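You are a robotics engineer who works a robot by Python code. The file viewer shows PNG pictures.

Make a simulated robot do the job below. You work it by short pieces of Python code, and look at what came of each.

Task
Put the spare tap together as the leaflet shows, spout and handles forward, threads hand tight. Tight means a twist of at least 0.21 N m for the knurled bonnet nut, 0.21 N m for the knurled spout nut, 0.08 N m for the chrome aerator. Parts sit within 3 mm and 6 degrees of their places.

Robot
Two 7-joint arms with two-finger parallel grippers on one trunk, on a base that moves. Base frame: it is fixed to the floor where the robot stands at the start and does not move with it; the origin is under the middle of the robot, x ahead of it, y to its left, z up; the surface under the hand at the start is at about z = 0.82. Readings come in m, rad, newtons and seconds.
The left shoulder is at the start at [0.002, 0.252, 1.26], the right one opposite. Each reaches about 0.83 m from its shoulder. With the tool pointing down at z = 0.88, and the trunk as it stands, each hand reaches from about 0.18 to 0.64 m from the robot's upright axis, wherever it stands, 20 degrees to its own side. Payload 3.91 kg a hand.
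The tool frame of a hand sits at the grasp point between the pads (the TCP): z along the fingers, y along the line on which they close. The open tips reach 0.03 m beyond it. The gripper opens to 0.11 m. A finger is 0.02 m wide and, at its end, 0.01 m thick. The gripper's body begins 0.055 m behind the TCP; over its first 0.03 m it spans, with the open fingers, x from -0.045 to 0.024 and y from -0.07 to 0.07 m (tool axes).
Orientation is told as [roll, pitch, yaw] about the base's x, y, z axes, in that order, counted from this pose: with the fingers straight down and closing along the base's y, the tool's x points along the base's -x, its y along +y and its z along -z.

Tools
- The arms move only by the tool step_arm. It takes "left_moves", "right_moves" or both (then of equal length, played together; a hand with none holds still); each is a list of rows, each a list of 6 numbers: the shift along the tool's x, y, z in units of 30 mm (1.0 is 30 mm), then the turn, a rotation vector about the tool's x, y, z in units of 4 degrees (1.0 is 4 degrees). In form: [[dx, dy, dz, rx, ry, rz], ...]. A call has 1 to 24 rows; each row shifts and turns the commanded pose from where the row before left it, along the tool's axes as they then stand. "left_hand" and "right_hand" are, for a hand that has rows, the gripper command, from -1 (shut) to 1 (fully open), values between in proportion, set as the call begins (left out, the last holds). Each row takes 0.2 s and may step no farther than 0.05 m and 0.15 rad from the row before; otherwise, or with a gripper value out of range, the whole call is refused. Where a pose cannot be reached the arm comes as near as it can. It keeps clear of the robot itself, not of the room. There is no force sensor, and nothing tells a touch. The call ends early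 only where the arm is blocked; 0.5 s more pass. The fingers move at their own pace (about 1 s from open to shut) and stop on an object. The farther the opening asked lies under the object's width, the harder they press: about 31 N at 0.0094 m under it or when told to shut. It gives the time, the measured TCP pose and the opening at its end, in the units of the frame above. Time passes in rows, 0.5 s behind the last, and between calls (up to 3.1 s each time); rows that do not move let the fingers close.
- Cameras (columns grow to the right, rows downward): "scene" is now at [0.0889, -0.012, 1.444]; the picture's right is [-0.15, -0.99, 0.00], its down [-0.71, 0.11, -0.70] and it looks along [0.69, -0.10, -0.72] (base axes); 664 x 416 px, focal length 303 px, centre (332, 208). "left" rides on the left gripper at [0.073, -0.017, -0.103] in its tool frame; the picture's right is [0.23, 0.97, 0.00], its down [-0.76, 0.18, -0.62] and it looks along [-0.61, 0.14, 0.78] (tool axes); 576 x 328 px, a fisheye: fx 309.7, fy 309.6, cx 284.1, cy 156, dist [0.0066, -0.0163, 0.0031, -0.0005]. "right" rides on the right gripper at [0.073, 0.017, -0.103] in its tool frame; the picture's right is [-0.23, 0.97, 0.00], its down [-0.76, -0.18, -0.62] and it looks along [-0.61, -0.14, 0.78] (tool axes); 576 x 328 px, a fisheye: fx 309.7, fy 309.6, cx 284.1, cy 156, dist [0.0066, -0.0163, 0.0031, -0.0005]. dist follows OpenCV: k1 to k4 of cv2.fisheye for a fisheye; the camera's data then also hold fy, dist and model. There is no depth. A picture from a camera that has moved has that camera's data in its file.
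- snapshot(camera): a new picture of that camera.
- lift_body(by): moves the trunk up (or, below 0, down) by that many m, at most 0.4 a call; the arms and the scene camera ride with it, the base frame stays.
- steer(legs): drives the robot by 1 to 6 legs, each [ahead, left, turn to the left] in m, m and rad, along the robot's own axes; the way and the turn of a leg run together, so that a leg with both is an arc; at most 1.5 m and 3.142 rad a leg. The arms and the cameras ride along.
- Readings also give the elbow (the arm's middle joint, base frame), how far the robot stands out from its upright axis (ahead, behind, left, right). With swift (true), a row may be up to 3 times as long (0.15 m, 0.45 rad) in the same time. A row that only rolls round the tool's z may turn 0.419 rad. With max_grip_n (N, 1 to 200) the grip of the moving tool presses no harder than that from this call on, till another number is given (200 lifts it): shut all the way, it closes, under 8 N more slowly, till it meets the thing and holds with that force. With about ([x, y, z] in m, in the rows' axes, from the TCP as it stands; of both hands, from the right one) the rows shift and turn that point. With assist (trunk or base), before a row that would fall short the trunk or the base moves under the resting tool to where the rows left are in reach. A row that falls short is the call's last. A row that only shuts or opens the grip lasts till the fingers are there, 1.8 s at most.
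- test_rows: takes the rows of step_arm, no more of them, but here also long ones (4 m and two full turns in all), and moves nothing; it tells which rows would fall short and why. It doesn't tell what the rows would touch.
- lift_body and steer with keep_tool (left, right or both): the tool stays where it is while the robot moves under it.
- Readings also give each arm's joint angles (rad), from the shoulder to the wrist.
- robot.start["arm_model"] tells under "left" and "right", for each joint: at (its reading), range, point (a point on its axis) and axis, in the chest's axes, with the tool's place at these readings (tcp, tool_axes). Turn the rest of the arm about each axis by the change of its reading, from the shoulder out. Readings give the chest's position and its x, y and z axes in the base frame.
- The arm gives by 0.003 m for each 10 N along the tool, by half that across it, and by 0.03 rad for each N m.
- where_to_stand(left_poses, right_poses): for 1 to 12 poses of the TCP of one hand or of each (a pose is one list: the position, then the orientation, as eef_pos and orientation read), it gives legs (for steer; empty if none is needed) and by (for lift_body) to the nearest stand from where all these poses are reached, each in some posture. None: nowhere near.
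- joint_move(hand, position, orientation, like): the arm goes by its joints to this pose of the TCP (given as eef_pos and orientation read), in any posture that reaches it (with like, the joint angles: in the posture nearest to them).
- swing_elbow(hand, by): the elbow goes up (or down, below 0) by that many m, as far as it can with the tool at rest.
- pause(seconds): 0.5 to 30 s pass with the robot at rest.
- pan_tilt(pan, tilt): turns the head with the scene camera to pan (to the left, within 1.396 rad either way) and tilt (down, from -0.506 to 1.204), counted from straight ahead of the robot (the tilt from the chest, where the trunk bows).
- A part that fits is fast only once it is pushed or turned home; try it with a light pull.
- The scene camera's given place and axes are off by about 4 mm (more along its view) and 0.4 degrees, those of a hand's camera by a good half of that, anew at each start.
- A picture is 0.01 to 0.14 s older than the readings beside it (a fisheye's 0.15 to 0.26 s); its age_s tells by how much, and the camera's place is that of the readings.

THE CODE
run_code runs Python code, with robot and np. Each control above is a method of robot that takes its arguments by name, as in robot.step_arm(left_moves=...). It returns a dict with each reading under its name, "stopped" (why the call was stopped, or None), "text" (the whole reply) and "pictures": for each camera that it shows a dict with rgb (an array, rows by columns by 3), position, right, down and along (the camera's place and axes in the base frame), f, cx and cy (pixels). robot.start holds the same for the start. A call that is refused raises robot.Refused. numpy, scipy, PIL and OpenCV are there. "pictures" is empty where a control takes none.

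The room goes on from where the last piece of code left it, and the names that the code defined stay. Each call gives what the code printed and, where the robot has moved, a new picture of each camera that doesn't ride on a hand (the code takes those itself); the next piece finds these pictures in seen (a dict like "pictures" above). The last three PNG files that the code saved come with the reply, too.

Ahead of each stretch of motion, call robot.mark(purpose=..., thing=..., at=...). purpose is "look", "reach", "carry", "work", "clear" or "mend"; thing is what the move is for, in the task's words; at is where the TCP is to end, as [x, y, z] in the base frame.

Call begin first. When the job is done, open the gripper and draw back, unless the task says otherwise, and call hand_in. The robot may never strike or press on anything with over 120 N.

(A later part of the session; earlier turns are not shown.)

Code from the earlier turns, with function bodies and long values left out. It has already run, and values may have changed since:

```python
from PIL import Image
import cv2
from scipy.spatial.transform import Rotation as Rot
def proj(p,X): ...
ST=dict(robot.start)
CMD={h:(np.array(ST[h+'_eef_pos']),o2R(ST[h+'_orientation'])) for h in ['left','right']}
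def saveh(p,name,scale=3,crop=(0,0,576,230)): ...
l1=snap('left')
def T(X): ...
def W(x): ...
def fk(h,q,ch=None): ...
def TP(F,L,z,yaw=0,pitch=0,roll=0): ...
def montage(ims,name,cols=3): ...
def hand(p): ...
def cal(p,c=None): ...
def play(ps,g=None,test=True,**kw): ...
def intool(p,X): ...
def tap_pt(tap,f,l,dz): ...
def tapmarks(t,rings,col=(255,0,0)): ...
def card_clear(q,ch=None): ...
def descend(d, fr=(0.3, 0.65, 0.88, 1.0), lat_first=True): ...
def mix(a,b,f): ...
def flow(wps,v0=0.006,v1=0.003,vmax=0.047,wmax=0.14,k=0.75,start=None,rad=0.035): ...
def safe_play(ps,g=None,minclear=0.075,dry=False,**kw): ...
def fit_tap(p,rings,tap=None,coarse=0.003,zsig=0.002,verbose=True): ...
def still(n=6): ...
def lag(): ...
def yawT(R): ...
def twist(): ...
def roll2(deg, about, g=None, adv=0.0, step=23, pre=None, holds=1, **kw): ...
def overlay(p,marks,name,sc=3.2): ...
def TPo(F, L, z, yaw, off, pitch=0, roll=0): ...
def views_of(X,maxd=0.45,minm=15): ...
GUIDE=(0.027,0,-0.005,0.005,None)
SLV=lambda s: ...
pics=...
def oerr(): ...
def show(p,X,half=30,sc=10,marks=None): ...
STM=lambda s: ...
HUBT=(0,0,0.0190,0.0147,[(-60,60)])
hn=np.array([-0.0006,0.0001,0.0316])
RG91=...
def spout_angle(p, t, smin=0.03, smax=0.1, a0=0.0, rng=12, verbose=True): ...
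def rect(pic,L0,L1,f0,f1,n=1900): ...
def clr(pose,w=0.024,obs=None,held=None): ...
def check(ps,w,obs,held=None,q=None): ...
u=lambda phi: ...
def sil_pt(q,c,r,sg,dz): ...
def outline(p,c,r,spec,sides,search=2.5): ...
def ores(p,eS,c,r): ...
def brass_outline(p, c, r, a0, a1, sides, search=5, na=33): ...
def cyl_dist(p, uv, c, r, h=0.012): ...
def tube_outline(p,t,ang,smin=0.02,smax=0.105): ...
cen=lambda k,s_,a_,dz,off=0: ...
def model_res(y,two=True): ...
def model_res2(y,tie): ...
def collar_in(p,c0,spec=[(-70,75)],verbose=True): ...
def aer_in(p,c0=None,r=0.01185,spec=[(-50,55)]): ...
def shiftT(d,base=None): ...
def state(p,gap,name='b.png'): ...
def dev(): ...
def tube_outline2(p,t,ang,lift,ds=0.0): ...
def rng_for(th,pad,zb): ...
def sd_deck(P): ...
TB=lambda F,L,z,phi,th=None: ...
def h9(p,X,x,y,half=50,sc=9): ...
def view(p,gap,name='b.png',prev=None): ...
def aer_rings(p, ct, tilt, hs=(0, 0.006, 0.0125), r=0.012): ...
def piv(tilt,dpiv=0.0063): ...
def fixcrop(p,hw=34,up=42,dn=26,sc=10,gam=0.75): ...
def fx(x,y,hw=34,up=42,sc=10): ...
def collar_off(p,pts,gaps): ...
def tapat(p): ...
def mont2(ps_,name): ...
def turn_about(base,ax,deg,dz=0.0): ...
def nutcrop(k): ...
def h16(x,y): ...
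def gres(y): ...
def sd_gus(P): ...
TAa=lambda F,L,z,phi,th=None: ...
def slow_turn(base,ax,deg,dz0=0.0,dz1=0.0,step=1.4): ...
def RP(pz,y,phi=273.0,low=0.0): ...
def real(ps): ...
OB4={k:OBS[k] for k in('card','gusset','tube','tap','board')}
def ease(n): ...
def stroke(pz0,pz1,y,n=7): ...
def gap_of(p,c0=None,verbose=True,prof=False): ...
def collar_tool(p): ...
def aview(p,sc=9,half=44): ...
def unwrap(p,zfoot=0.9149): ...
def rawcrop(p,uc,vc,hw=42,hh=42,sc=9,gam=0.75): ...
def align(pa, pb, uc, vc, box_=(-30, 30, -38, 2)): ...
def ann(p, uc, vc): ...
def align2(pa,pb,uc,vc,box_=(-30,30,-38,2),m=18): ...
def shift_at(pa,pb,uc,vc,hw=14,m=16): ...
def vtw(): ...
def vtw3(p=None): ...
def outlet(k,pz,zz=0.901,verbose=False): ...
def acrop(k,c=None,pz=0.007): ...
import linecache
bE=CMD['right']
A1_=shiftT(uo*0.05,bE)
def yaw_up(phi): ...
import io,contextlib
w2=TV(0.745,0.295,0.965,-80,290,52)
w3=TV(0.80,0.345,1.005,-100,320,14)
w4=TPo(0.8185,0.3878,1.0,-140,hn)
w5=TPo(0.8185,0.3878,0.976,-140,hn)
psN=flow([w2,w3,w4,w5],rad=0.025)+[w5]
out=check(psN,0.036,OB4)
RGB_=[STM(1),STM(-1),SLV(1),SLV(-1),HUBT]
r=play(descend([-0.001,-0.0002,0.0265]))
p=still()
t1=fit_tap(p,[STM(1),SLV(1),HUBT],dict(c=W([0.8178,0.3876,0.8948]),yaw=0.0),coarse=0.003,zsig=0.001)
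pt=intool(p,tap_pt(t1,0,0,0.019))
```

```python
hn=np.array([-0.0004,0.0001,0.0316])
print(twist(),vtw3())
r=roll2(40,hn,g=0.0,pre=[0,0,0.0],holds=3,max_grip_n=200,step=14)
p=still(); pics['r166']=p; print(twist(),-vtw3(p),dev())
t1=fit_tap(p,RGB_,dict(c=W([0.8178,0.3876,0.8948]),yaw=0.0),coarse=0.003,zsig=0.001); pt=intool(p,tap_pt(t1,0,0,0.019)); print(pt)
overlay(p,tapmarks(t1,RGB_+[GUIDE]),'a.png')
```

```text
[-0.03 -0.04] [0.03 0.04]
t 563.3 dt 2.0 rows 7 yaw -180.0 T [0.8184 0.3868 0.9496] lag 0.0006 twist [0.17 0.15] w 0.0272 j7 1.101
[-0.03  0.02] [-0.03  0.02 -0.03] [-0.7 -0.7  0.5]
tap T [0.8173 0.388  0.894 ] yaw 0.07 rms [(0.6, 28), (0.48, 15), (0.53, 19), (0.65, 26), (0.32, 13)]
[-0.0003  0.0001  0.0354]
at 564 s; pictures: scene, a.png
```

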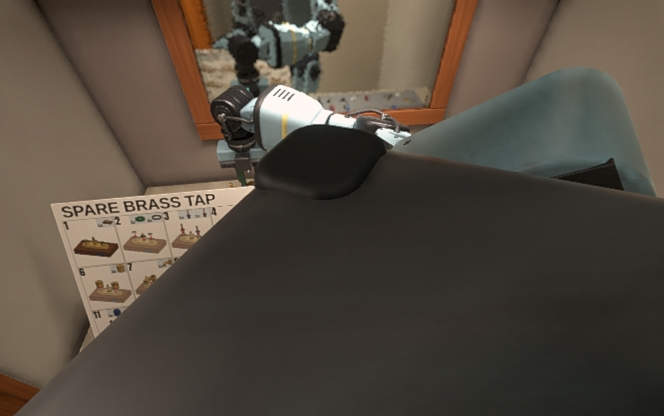

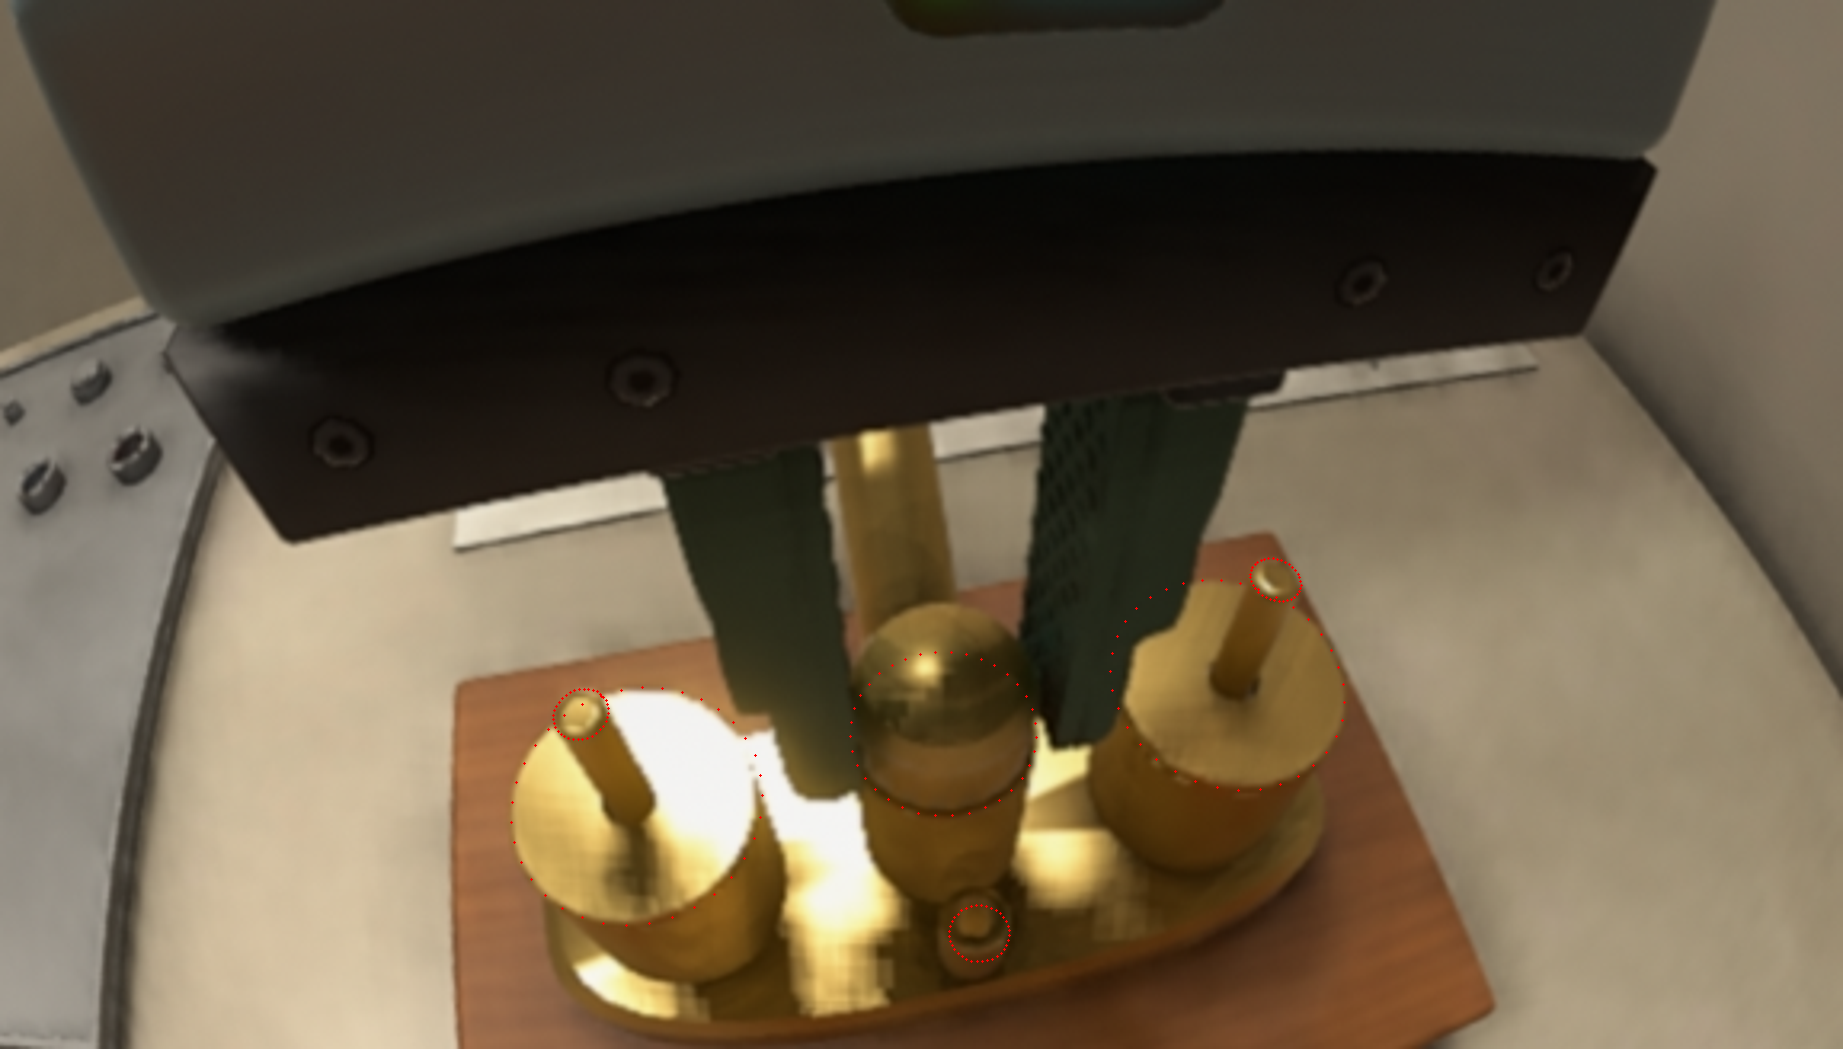

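```python
def tw_of(p,ycmd):
    Rc=TP(0,0,0,ycmd)[1]
    return np.round([Rot.from_matrix(m@Rc.T).as_rotvec()[2]/0.03 for m in (p['tcp_read'][1],fk('right',p['q'])[1],hand(p)[1])],2)
for nm,y_ in (('r109',2),('r110',-58),('r111',-101),('r112',-101),('r116',12),('r117',-23),('r118',-51),('r165',-140),('r166',-180)):
    p_=pics.get(nm) or globals().get(nm); print(nm,tw_of(p_,y_),p_['w'])
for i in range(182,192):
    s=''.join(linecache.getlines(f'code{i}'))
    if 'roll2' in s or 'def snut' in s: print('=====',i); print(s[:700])
def crop(p,x0,y0,x1,y1,sc): 
    a=np.clip(p['rgbf'],0,255)[::-1,::-1][y0:y1,x0:x1]; a=255*(a/255)**0.7
    return np.array(Image.fromarray(a.astype(np.uint8)).resize(((x1-x0)*sc,(y1-y0)*sc),Image.BICUBIC))
Image.fromarray(np.hstack([crop(pics[k],250,175,345,290,9) for k in ('r165','r166')])).save('a.png')
```

```text
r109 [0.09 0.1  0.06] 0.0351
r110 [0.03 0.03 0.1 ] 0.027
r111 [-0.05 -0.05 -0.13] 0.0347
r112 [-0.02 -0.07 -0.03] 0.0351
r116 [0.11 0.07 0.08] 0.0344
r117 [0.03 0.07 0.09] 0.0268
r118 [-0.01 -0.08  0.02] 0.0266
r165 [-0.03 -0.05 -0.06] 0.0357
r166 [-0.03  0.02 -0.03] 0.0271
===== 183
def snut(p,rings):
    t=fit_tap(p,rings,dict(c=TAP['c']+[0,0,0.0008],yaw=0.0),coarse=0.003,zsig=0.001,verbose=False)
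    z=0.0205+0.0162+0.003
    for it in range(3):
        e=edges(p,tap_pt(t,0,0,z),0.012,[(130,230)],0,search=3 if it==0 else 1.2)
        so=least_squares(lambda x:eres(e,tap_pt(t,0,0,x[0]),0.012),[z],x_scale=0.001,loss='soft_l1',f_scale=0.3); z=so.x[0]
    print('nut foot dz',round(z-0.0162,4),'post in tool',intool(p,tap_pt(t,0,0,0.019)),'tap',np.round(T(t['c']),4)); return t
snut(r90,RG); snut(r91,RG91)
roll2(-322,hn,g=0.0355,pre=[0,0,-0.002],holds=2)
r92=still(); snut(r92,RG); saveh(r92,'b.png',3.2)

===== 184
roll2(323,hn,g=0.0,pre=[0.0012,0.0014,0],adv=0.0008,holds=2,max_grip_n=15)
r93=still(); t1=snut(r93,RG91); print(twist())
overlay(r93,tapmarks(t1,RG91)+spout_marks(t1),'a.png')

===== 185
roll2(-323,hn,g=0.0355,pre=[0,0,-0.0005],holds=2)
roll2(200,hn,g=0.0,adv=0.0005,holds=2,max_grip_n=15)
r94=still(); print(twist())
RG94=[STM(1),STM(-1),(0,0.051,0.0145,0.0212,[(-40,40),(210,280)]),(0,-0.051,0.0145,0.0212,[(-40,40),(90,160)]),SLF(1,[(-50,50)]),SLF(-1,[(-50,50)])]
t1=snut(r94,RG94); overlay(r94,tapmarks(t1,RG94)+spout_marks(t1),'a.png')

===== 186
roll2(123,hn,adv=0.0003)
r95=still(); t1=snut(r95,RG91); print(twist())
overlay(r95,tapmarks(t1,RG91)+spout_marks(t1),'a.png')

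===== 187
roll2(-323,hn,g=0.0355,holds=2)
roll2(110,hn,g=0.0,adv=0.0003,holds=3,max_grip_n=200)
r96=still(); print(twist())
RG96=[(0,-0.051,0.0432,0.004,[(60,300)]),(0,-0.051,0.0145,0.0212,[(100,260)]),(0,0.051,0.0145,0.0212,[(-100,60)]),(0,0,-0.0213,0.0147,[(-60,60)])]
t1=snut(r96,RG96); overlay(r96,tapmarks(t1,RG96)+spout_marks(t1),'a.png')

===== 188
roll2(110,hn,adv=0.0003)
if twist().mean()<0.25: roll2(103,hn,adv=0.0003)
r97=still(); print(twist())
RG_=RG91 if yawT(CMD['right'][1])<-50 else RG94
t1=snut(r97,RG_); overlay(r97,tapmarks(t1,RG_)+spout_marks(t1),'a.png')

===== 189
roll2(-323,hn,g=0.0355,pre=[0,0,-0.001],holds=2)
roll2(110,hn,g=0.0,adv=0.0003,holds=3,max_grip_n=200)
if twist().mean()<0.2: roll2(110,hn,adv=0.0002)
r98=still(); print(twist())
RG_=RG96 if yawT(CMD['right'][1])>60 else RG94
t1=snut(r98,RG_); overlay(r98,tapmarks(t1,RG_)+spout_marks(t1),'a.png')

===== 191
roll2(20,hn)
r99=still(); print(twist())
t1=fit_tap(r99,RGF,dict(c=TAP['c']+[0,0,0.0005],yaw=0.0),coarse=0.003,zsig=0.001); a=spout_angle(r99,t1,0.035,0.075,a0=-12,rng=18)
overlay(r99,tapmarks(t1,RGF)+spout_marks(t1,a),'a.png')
at 564 s; pictures: a.png
```

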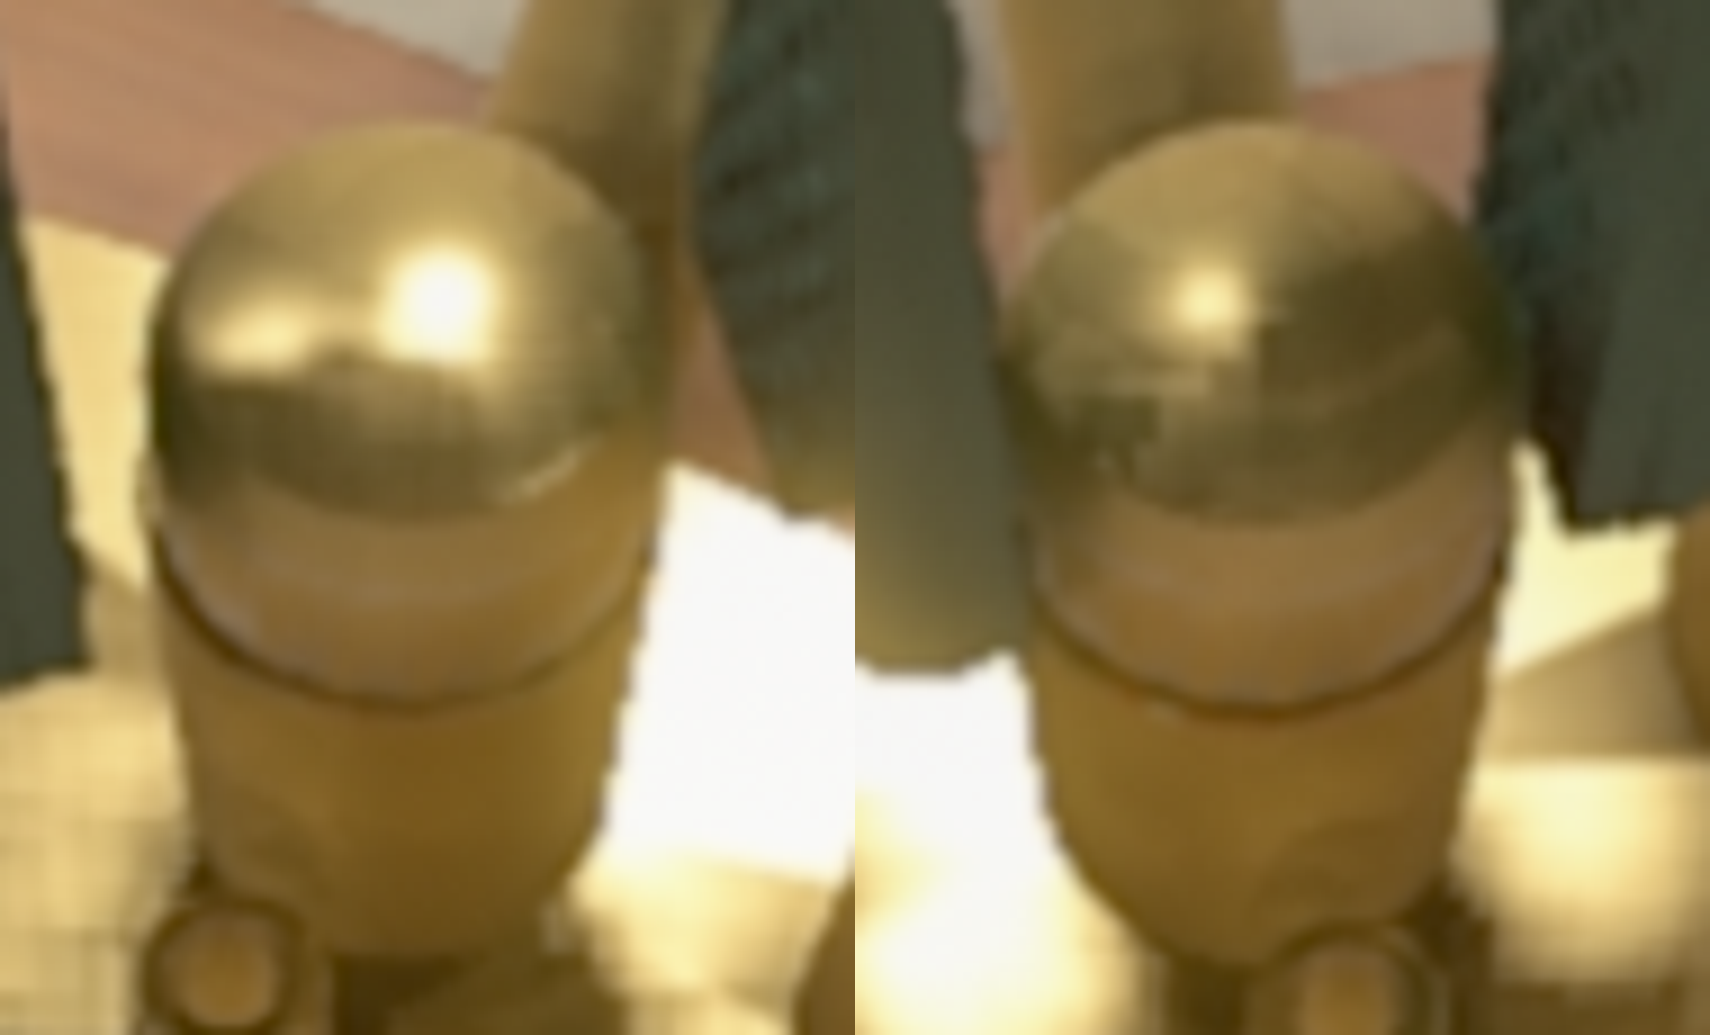

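```python
for nm in ['r%d'%i for i in range(88,103)]:
    p_=pics.get(nm) or globals().get(nm)
    y_=yawT(hand(p_)[1]); print(nm,round(y_,2),round(yawT(p_['tcp_read'][1]),2),round(yawT(fk('right',p_['q'])[1]),2),p_['w'])
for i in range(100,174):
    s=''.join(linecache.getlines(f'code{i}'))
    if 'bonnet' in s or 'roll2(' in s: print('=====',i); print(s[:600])
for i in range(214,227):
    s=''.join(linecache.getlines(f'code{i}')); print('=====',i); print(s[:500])
```

```text
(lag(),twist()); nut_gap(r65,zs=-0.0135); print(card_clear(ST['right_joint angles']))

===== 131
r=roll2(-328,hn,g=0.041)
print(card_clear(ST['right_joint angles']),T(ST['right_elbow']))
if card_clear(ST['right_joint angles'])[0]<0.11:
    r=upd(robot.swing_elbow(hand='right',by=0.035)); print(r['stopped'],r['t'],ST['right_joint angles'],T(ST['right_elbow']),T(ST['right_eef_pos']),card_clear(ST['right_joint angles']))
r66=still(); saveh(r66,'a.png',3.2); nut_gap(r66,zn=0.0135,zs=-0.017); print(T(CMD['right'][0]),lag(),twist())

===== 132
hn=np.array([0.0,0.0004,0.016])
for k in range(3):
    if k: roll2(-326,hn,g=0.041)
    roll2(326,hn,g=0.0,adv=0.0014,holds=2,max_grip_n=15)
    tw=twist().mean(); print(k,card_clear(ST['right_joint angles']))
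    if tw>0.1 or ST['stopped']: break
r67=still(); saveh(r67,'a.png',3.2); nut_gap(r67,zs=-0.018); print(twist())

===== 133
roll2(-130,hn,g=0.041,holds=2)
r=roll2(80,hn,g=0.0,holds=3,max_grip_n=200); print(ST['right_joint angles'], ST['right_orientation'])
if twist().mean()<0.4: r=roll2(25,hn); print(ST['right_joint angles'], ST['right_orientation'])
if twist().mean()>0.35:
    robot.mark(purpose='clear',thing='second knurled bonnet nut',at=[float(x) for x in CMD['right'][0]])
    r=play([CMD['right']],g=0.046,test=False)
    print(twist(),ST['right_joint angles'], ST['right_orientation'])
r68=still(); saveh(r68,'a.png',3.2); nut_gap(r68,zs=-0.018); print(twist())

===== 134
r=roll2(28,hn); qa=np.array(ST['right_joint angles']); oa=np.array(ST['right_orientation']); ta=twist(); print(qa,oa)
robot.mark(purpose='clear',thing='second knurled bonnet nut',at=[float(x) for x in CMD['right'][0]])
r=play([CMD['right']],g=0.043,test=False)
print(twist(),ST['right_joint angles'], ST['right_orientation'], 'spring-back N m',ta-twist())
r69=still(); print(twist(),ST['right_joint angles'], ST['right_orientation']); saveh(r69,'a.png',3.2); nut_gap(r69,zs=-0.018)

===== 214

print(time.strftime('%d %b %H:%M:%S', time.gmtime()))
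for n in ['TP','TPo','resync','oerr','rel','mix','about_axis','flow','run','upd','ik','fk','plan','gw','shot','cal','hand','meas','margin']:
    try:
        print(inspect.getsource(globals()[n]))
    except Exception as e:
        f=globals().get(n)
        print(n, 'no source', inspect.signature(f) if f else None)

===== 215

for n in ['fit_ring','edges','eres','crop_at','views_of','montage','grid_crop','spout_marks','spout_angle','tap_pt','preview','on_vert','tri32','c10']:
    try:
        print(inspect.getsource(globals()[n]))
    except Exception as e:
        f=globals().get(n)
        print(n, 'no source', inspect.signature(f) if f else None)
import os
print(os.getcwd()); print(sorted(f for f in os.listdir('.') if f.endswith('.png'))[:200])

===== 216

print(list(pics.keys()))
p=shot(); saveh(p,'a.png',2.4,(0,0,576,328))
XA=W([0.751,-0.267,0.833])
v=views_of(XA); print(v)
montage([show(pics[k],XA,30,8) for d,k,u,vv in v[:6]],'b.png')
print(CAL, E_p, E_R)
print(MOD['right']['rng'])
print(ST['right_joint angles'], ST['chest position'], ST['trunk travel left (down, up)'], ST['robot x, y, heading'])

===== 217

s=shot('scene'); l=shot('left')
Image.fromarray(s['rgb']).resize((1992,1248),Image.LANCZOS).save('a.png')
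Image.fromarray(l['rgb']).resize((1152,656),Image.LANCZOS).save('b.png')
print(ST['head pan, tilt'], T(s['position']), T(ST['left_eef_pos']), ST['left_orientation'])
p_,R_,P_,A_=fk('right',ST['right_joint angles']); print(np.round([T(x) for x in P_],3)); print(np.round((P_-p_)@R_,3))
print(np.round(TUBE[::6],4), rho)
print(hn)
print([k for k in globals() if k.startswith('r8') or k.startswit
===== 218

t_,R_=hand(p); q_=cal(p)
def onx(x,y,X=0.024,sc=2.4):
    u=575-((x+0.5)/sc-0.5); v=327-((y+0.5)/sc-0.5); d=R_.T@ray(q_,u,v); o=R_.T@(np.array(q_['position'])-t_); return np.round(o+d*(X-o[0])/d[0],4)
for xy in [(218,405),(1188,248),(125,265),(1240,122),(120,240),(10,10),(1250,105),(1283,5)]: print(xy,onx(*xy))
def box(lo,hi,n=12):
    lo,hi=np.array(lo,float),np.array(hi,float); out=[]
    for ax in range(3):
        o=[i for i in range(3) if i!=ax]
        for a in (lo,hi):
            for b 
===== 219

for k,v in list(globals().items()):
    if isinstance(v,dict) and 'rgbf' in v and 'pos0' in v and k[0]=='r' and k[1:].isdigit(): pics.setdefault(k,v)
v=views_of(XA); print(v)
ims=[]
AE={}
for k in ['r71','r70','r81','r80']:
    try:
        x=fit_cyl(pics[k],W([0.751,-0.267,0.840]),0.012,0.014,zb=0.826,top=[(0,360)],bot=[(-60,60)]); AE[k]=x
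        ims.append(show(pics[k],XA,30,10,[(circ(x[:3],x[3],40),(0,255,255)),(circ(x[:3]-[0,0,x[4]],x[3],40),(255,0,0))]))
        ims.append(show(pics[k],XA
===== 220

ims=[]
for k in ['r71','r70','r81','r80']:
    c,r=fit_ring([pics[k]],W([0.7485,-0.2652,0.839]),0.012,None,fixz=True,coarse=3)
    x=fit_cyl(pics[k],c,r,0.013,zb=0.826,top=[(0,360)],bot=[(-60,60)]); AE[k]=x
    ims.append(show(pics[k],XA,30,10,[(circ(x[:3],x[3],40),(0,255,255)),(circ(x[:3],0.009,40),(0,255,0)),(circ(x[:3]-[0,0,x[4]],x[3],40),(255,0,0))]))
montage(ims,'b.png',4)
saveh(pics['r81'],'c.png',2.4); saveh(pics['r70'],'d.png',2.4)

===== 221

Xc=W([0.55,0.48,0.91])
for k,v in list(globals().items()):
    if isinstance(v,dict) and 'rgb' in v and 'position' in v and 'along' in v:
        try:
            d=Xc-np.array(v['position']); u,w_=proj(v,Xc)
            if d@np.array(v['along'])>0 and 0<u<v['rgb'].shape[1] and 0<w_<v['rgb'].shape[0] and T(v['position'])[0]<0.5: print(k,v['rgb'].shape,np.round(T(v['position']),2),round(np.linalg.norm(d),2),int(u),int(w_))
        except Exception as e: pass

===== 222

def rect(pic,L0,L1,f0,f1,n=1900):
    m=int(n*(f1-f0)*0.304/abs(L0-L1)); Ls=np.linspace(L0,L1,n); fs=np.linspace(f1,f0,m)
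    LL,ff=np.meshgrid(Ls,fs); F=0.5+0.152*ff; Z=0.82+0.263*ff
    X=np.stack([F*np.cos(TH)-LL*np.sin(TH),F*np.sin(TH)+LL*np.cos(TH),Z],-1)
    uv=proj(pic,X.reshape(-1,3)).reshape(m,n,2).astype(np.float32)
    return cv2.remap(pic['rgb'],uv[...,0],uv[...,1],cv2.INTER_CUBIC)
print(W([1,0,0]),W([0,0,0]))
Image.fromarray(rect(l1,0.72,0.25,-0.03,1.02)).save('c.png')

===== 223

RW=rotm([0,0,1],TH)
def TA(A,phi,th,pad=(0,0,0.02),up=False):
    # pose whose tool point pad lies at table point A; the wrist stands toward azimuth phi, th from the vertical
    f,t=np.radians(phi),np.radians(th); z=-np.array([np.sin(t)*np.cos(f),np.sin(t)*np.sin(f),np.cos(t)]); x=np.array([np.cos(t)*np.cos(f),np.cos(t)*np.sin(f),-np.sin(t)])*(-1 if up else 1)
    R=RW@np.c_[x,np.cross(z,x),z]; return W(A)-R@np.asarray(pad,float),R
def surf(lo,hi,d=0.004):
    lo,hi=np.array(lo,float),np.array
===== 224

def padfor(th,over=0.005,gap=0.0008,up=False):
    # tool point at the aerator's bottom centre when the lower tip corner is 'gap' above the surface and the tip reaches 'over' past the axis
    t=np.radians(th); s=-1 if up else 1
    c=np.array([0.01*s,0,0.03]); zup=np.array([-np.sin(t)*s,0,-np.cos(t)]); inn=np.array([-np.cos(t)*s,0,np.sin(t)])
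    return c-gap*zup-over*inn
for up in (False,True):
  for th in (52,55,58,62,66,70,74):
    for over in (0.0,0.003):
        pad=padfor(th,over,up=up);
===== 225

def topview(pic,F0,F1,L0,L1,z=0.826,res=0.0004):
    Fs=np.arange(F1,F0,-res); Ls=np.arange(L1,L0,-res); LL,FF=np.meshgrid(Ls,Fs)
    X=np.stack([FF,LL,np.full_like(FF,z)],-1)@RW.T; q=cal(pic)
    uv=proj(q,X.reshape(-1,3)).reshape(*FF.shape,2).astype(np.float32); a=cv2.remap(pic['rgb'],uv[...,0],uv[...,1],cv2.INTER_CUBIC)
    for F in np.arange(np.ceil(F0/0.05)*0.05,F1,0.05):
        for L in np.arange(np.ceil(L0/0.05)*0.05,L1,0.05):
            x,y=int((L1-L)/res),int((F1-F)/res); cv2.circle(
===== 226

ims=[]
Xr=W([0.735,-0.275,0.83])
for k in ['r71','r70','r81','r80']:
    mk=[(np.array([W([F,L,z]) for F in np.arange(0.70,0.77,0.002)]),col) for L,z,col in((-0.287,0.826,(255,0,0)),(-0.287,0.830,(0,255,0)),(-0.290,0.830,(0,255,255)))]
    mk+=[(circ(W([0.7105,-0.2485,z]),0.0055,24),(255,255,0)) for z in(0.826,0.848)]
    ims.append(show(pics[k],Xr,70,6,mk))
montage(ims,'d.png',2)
at 564 s; pictures: none, as the robot has not moved
```

```python
for nm in ['r%d'%i for i in list(range(50,70))+list(range(88,119))]:
    p_=pics.get(nm) or globals().get(nm)
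    if not isinstance(p_,dict) or 'q' not in p_: continue
    if T(hand(p_)[0])[1]<0.3: continue
    ys=[yawT(hand(p_)[1]),yawT(p_['tcp_read'][1]),yawT(fk('right',p_['q'])[1])]; print(nm,np.round(ys,2),'mean',round(np.mean(ys),2),p_['w'],np.round(T(hand(p_)[0]),4))
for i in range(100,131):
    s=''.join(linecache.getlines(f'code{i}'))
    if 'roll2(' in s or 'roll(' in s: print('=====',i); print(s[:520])
```

```text
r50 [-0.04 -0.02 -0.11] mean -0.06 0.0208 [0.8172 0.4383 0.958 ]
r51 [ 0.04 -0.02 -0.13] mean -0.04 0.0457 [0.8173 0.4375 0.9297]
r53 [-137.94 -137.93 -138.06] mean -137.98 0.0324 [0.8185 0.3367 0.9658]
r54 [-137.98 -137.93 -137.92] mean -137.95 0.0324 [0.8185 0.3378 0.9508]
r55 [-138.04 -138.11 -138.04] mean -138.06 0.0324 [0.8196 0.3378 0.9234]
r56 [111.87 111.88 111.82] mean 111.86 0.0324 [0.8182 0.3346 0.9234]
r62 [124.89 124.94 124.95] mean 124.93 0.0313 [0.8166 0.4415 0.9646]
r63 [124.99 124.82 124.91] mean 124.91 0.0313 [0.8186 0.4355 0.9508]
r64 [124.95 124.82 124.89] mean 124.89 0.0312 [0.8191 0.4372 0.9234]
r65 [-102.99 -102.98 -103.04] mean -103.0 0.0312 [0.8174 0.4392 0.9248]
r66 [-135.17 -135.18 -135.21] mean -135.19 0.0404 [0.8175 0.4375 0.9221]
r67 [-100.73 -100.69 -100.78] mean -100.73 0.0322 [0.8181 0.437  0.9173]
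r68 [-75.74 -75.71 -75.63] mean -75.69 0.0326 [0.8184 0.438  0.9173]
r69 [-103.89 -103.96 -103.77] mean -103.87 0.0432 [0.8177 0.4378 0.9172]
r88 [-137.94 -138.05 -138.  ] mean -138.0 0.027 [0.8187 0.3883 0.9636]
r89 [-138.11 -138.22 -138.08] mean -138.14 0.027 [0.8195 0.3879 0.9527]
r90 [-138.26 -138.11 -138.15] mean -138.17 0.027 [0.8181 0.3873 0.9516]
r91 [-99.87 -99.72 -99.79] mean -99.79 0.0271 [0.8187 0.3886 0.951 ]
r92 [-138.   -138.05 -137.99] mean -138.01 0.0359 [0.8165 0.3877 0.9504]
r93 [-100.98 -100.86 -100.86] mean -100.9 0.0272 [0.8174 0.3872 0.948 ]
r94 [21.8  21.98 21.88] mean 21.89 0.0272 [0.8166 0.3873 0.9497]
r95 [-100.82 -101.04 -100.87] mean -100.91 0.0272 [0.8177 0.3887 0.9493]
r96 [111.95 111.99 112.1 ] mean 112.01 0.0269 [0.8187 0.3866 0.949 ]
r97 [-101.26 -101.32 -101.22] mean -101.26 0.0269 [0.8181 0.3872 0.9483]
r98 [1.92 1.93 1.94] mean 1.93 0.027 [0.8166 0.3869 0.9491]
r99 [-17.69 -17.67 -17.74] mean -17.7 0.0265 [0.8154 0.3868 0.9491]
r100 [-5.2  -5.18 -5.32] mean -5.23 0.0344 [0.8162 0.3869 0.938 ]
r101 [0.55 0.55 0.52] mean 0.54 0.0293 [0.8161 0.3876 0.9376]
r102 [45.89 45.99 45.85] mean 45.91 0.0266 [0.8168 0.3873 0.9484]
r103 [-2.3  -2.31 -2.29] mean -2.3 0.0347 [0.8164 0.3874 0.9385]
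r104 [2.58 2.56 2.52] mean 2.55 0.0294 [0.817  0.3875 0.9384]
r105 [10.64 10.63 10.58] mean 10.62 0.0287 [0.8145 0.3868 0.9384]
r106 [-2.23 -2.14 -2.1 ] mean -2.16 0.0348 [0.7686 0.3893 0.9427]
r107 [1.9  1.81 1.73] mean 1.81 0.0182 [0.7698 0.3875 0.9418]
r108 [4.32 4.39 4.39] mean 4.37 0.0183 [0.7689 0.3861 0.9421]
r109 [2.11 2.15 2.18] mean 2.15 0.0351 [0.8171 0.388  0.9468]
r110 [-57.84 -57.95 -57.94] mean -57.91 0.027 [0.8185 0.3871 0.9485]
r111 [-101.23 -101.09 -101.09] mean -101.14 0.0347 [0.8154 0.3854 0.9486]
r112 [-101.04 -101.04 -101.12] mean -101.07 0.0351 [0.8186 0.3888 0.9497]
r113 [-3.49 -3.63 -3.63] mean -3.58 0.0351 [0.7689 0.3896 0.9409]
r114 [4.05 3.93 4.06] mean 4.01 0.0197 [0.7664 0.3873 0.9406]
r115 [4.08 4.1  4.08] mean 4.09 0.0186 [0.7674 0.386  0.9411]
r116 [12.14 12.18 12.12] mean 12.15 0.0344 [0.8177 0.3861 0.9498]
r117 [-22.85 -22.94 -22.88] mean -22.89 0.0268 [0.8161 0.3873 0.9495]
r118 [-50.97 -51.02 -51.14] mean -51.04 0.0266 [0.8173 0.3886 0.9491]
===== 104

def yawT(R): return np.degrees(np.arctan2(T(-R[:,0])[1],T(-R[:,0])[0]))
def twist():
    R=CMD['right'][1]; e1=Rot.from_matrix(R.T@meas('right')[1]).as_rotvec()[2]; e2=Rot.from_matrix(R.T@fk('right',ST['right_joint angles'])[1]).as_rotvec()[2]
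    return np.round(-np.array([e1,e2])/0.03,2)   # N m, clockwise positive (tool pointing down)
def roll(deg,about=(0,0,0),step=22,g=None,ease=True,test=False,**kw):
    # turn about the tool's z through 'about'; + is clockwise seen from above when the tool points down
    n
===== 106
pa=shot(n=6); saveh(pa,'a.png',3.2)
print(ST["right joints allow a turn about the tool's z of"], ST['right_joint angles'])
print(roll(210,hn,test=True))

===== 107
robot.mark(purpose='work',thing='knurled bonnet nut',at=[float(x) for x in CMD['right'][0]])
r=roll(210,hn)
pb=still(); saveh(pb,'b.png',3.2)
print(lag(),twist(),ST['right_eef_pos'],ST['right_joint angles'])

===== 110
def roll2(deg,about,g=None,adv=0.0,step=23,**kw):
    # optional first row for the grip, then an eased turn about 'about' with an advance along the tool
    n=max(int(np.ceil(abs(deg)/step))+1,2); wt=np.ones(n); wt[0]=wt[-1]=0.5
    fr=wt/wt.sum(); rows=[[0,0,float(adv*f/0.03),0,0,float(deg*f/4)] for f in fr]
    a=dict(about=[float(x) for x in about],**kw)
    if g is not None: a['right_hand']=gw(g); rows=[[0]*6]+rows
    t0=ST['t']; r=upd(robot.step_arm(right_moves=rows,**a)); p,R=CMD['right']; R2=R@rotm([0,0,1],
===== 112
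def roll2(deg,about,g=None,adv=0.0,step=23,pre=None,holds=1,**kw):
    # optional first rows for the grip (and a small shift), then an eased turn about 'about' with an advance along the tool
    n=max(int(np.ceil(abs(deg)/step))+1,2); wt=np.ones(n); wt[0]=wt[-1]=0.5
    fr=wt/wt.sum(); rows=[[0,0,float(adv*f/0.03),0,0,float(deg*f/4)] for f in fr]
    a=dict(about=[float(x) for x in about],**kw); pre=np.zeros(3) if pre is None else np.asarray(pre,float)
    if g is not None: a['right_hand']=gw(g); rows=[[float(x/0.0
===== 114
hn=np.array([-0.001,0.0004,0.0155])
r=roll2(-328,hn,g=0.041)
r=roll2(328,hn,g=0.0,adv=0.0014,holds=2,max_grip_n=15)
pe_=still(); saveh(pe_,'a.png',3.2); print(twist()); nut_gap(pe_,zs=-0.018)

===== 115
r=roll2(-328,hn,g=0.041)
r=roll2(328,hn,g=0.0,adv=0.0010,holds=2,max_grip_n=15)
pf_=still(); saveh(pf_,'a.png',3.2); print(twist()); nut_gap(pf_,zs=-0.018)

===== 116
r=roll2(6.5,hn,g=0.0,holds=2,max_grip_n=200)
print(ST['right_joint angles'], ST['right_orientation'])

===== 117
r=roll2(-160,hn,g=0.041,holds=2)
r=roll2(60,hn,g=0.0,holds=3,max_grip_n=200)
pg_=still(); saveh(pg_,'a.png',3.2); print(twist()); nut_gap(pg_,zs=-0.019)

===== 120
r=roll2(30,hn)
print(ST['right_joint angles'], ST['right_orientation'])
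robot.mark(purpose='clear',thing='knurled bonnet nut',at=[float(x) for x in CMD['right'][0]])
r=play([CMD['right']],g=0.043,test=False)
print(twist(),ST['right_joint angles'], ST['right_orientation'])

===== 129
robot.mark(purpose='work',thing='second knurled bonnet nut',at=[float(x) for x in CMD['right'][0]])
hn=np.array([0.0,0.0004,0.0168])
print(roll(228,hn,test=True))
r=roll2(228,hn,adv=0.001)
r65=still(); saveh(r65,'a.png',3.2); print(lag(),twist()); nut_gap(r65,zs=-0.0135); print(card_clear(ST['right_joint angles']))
at 564 s; pictures: none, as the robot has not moved
```

```python
def ncrop(nm,dz=0.026,hw=40,sc=10,gam=0.7):
    p_=pics.get(nm) or globals().get(nm); q=cal(p_)
    with contextlib.redirect_stdout(io.StringIO()):
        y_=yawT(hand(p_)[1]); t=fit_tap(p_,RG91,dict(c=W([0.8178,0.3876,0.8948]),yaw=0.0),coarse=0.003,zsig=0.001)
    uv=proj(q,tap_pt(t,0,0,dz)[None])[0]; a=rawcrop(p_,uv[0],uv[1]-8,hw=hw,hh=hw,sc=sc,gam=gam); cv2.putText(a,nm,(10,40),0,1.2,(255,255,255),2); return a
ims=[ncrop(k,hw=34,sc=9) for k in ('r91','r93','r95','r97','r111','r112')]
Image.fromarray(np.vstack([np.hstack(ims[:3]),np.hstack(ims[3:])])).save('a.png')
```

```text
at 564 s; pictures: a.png
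```

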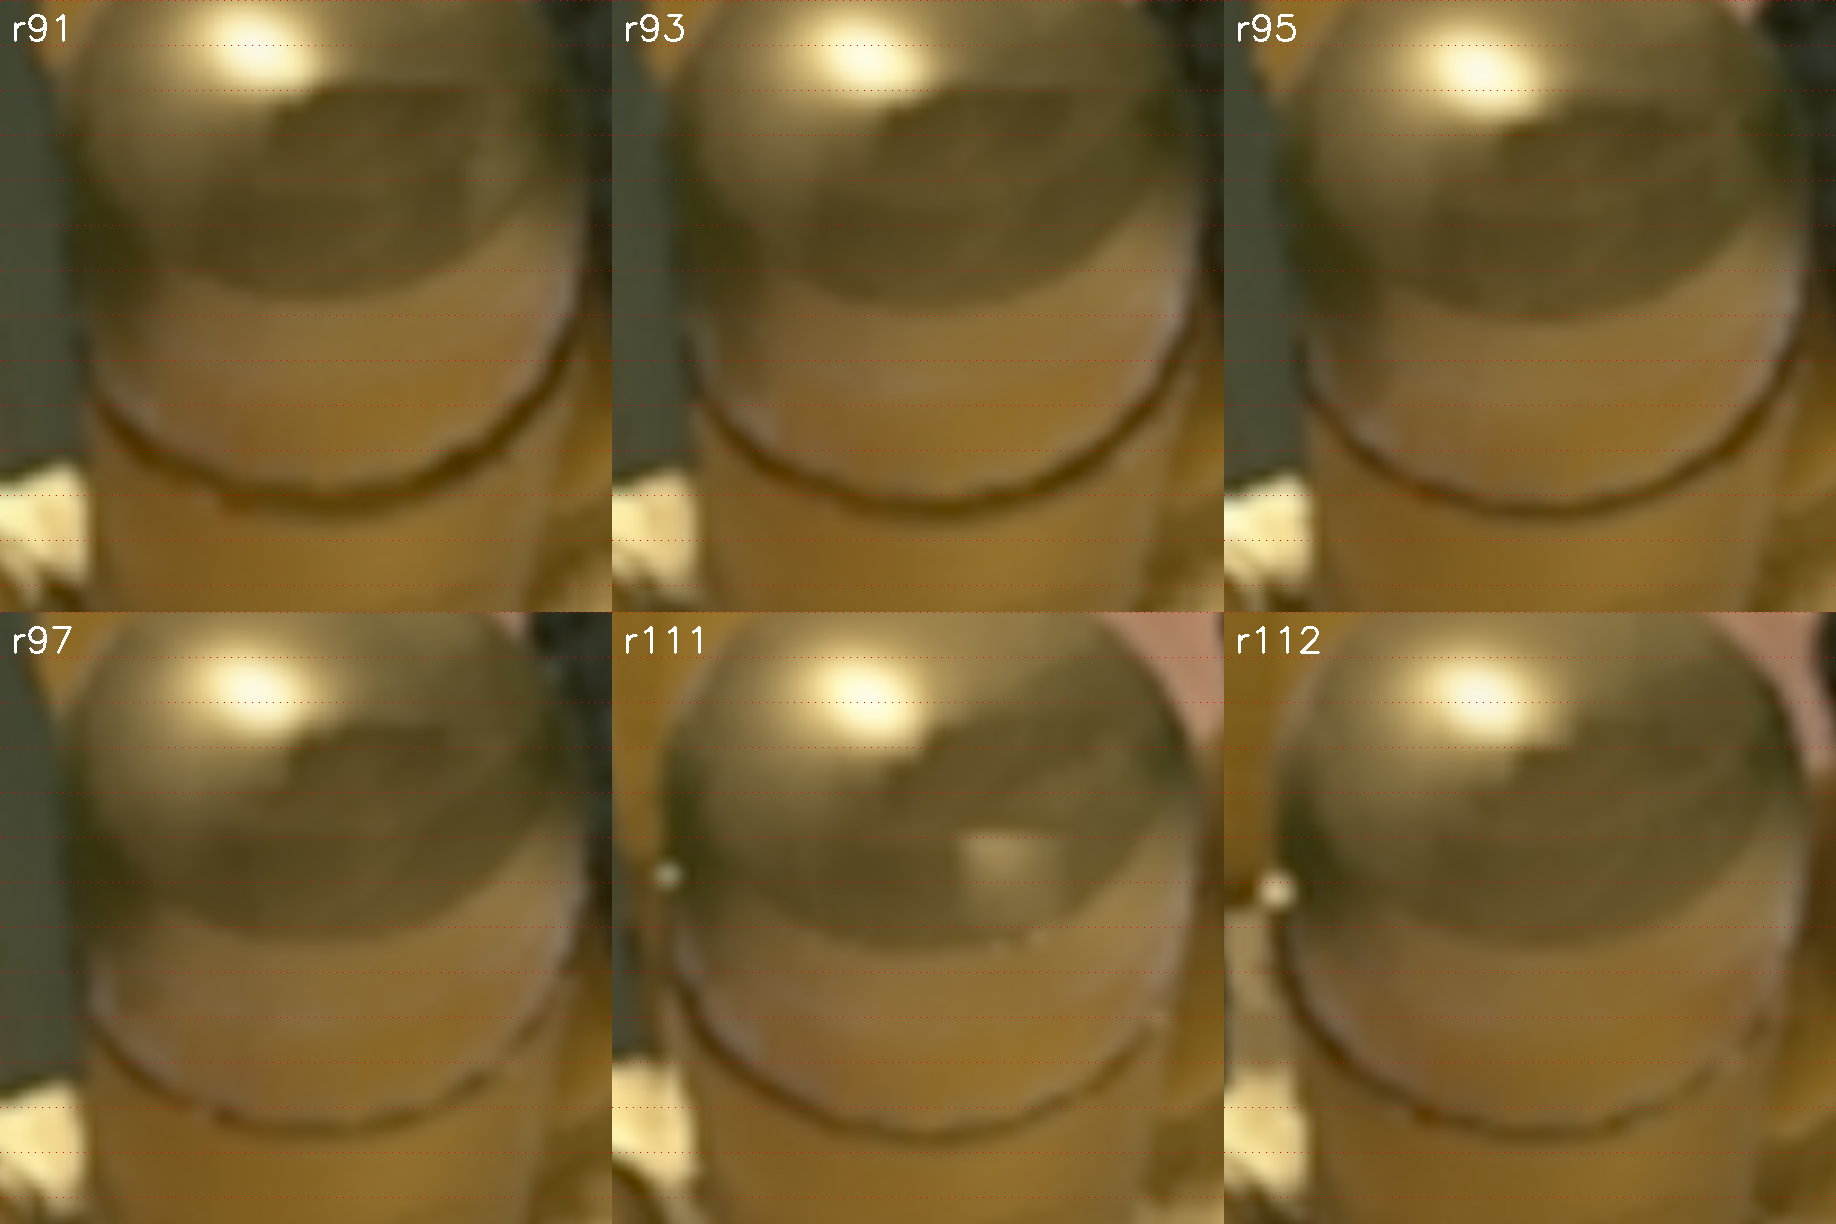

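```python
XH=W([0.73,-0.045,0.838]); v=views_of(XH); print(v[:10])
montage([show(pics[k],XH,90,5) for d,k,u_,vv in v[:4]],'a.png',2)
Image.fromarray(rect(l1,0.72,0.25,-0.03,1.02)).save('b.png')
t1=fit_tap(pics['r166'],RGB_,dict(c=W([0.8178,0.3876,0.8948]),yaw=0.0),coarse=0.003,zsig=0.001); spout_angle(pics['r166'],t1,0.03,0.065,a0=0,rng=8)
```

```text
[(0.288, 'r10', 400, 122), (0.328, 'r5', 367, 128), (0.329, 'r4', 368, 129), (0.355, 'r3', 167, 149), (0.426, 'r0', 446, 183)]
tap T [0.8173 0.388  0.894 ] yaw 0.07 rms [(0.6, 28), (0.48, 15), (0.53, 19), (0.65, 26), (0.32, 13)]
spout angle -1.8 sides [-1.4  1.4]
at 564 s; pictures: a.png, b.png
```

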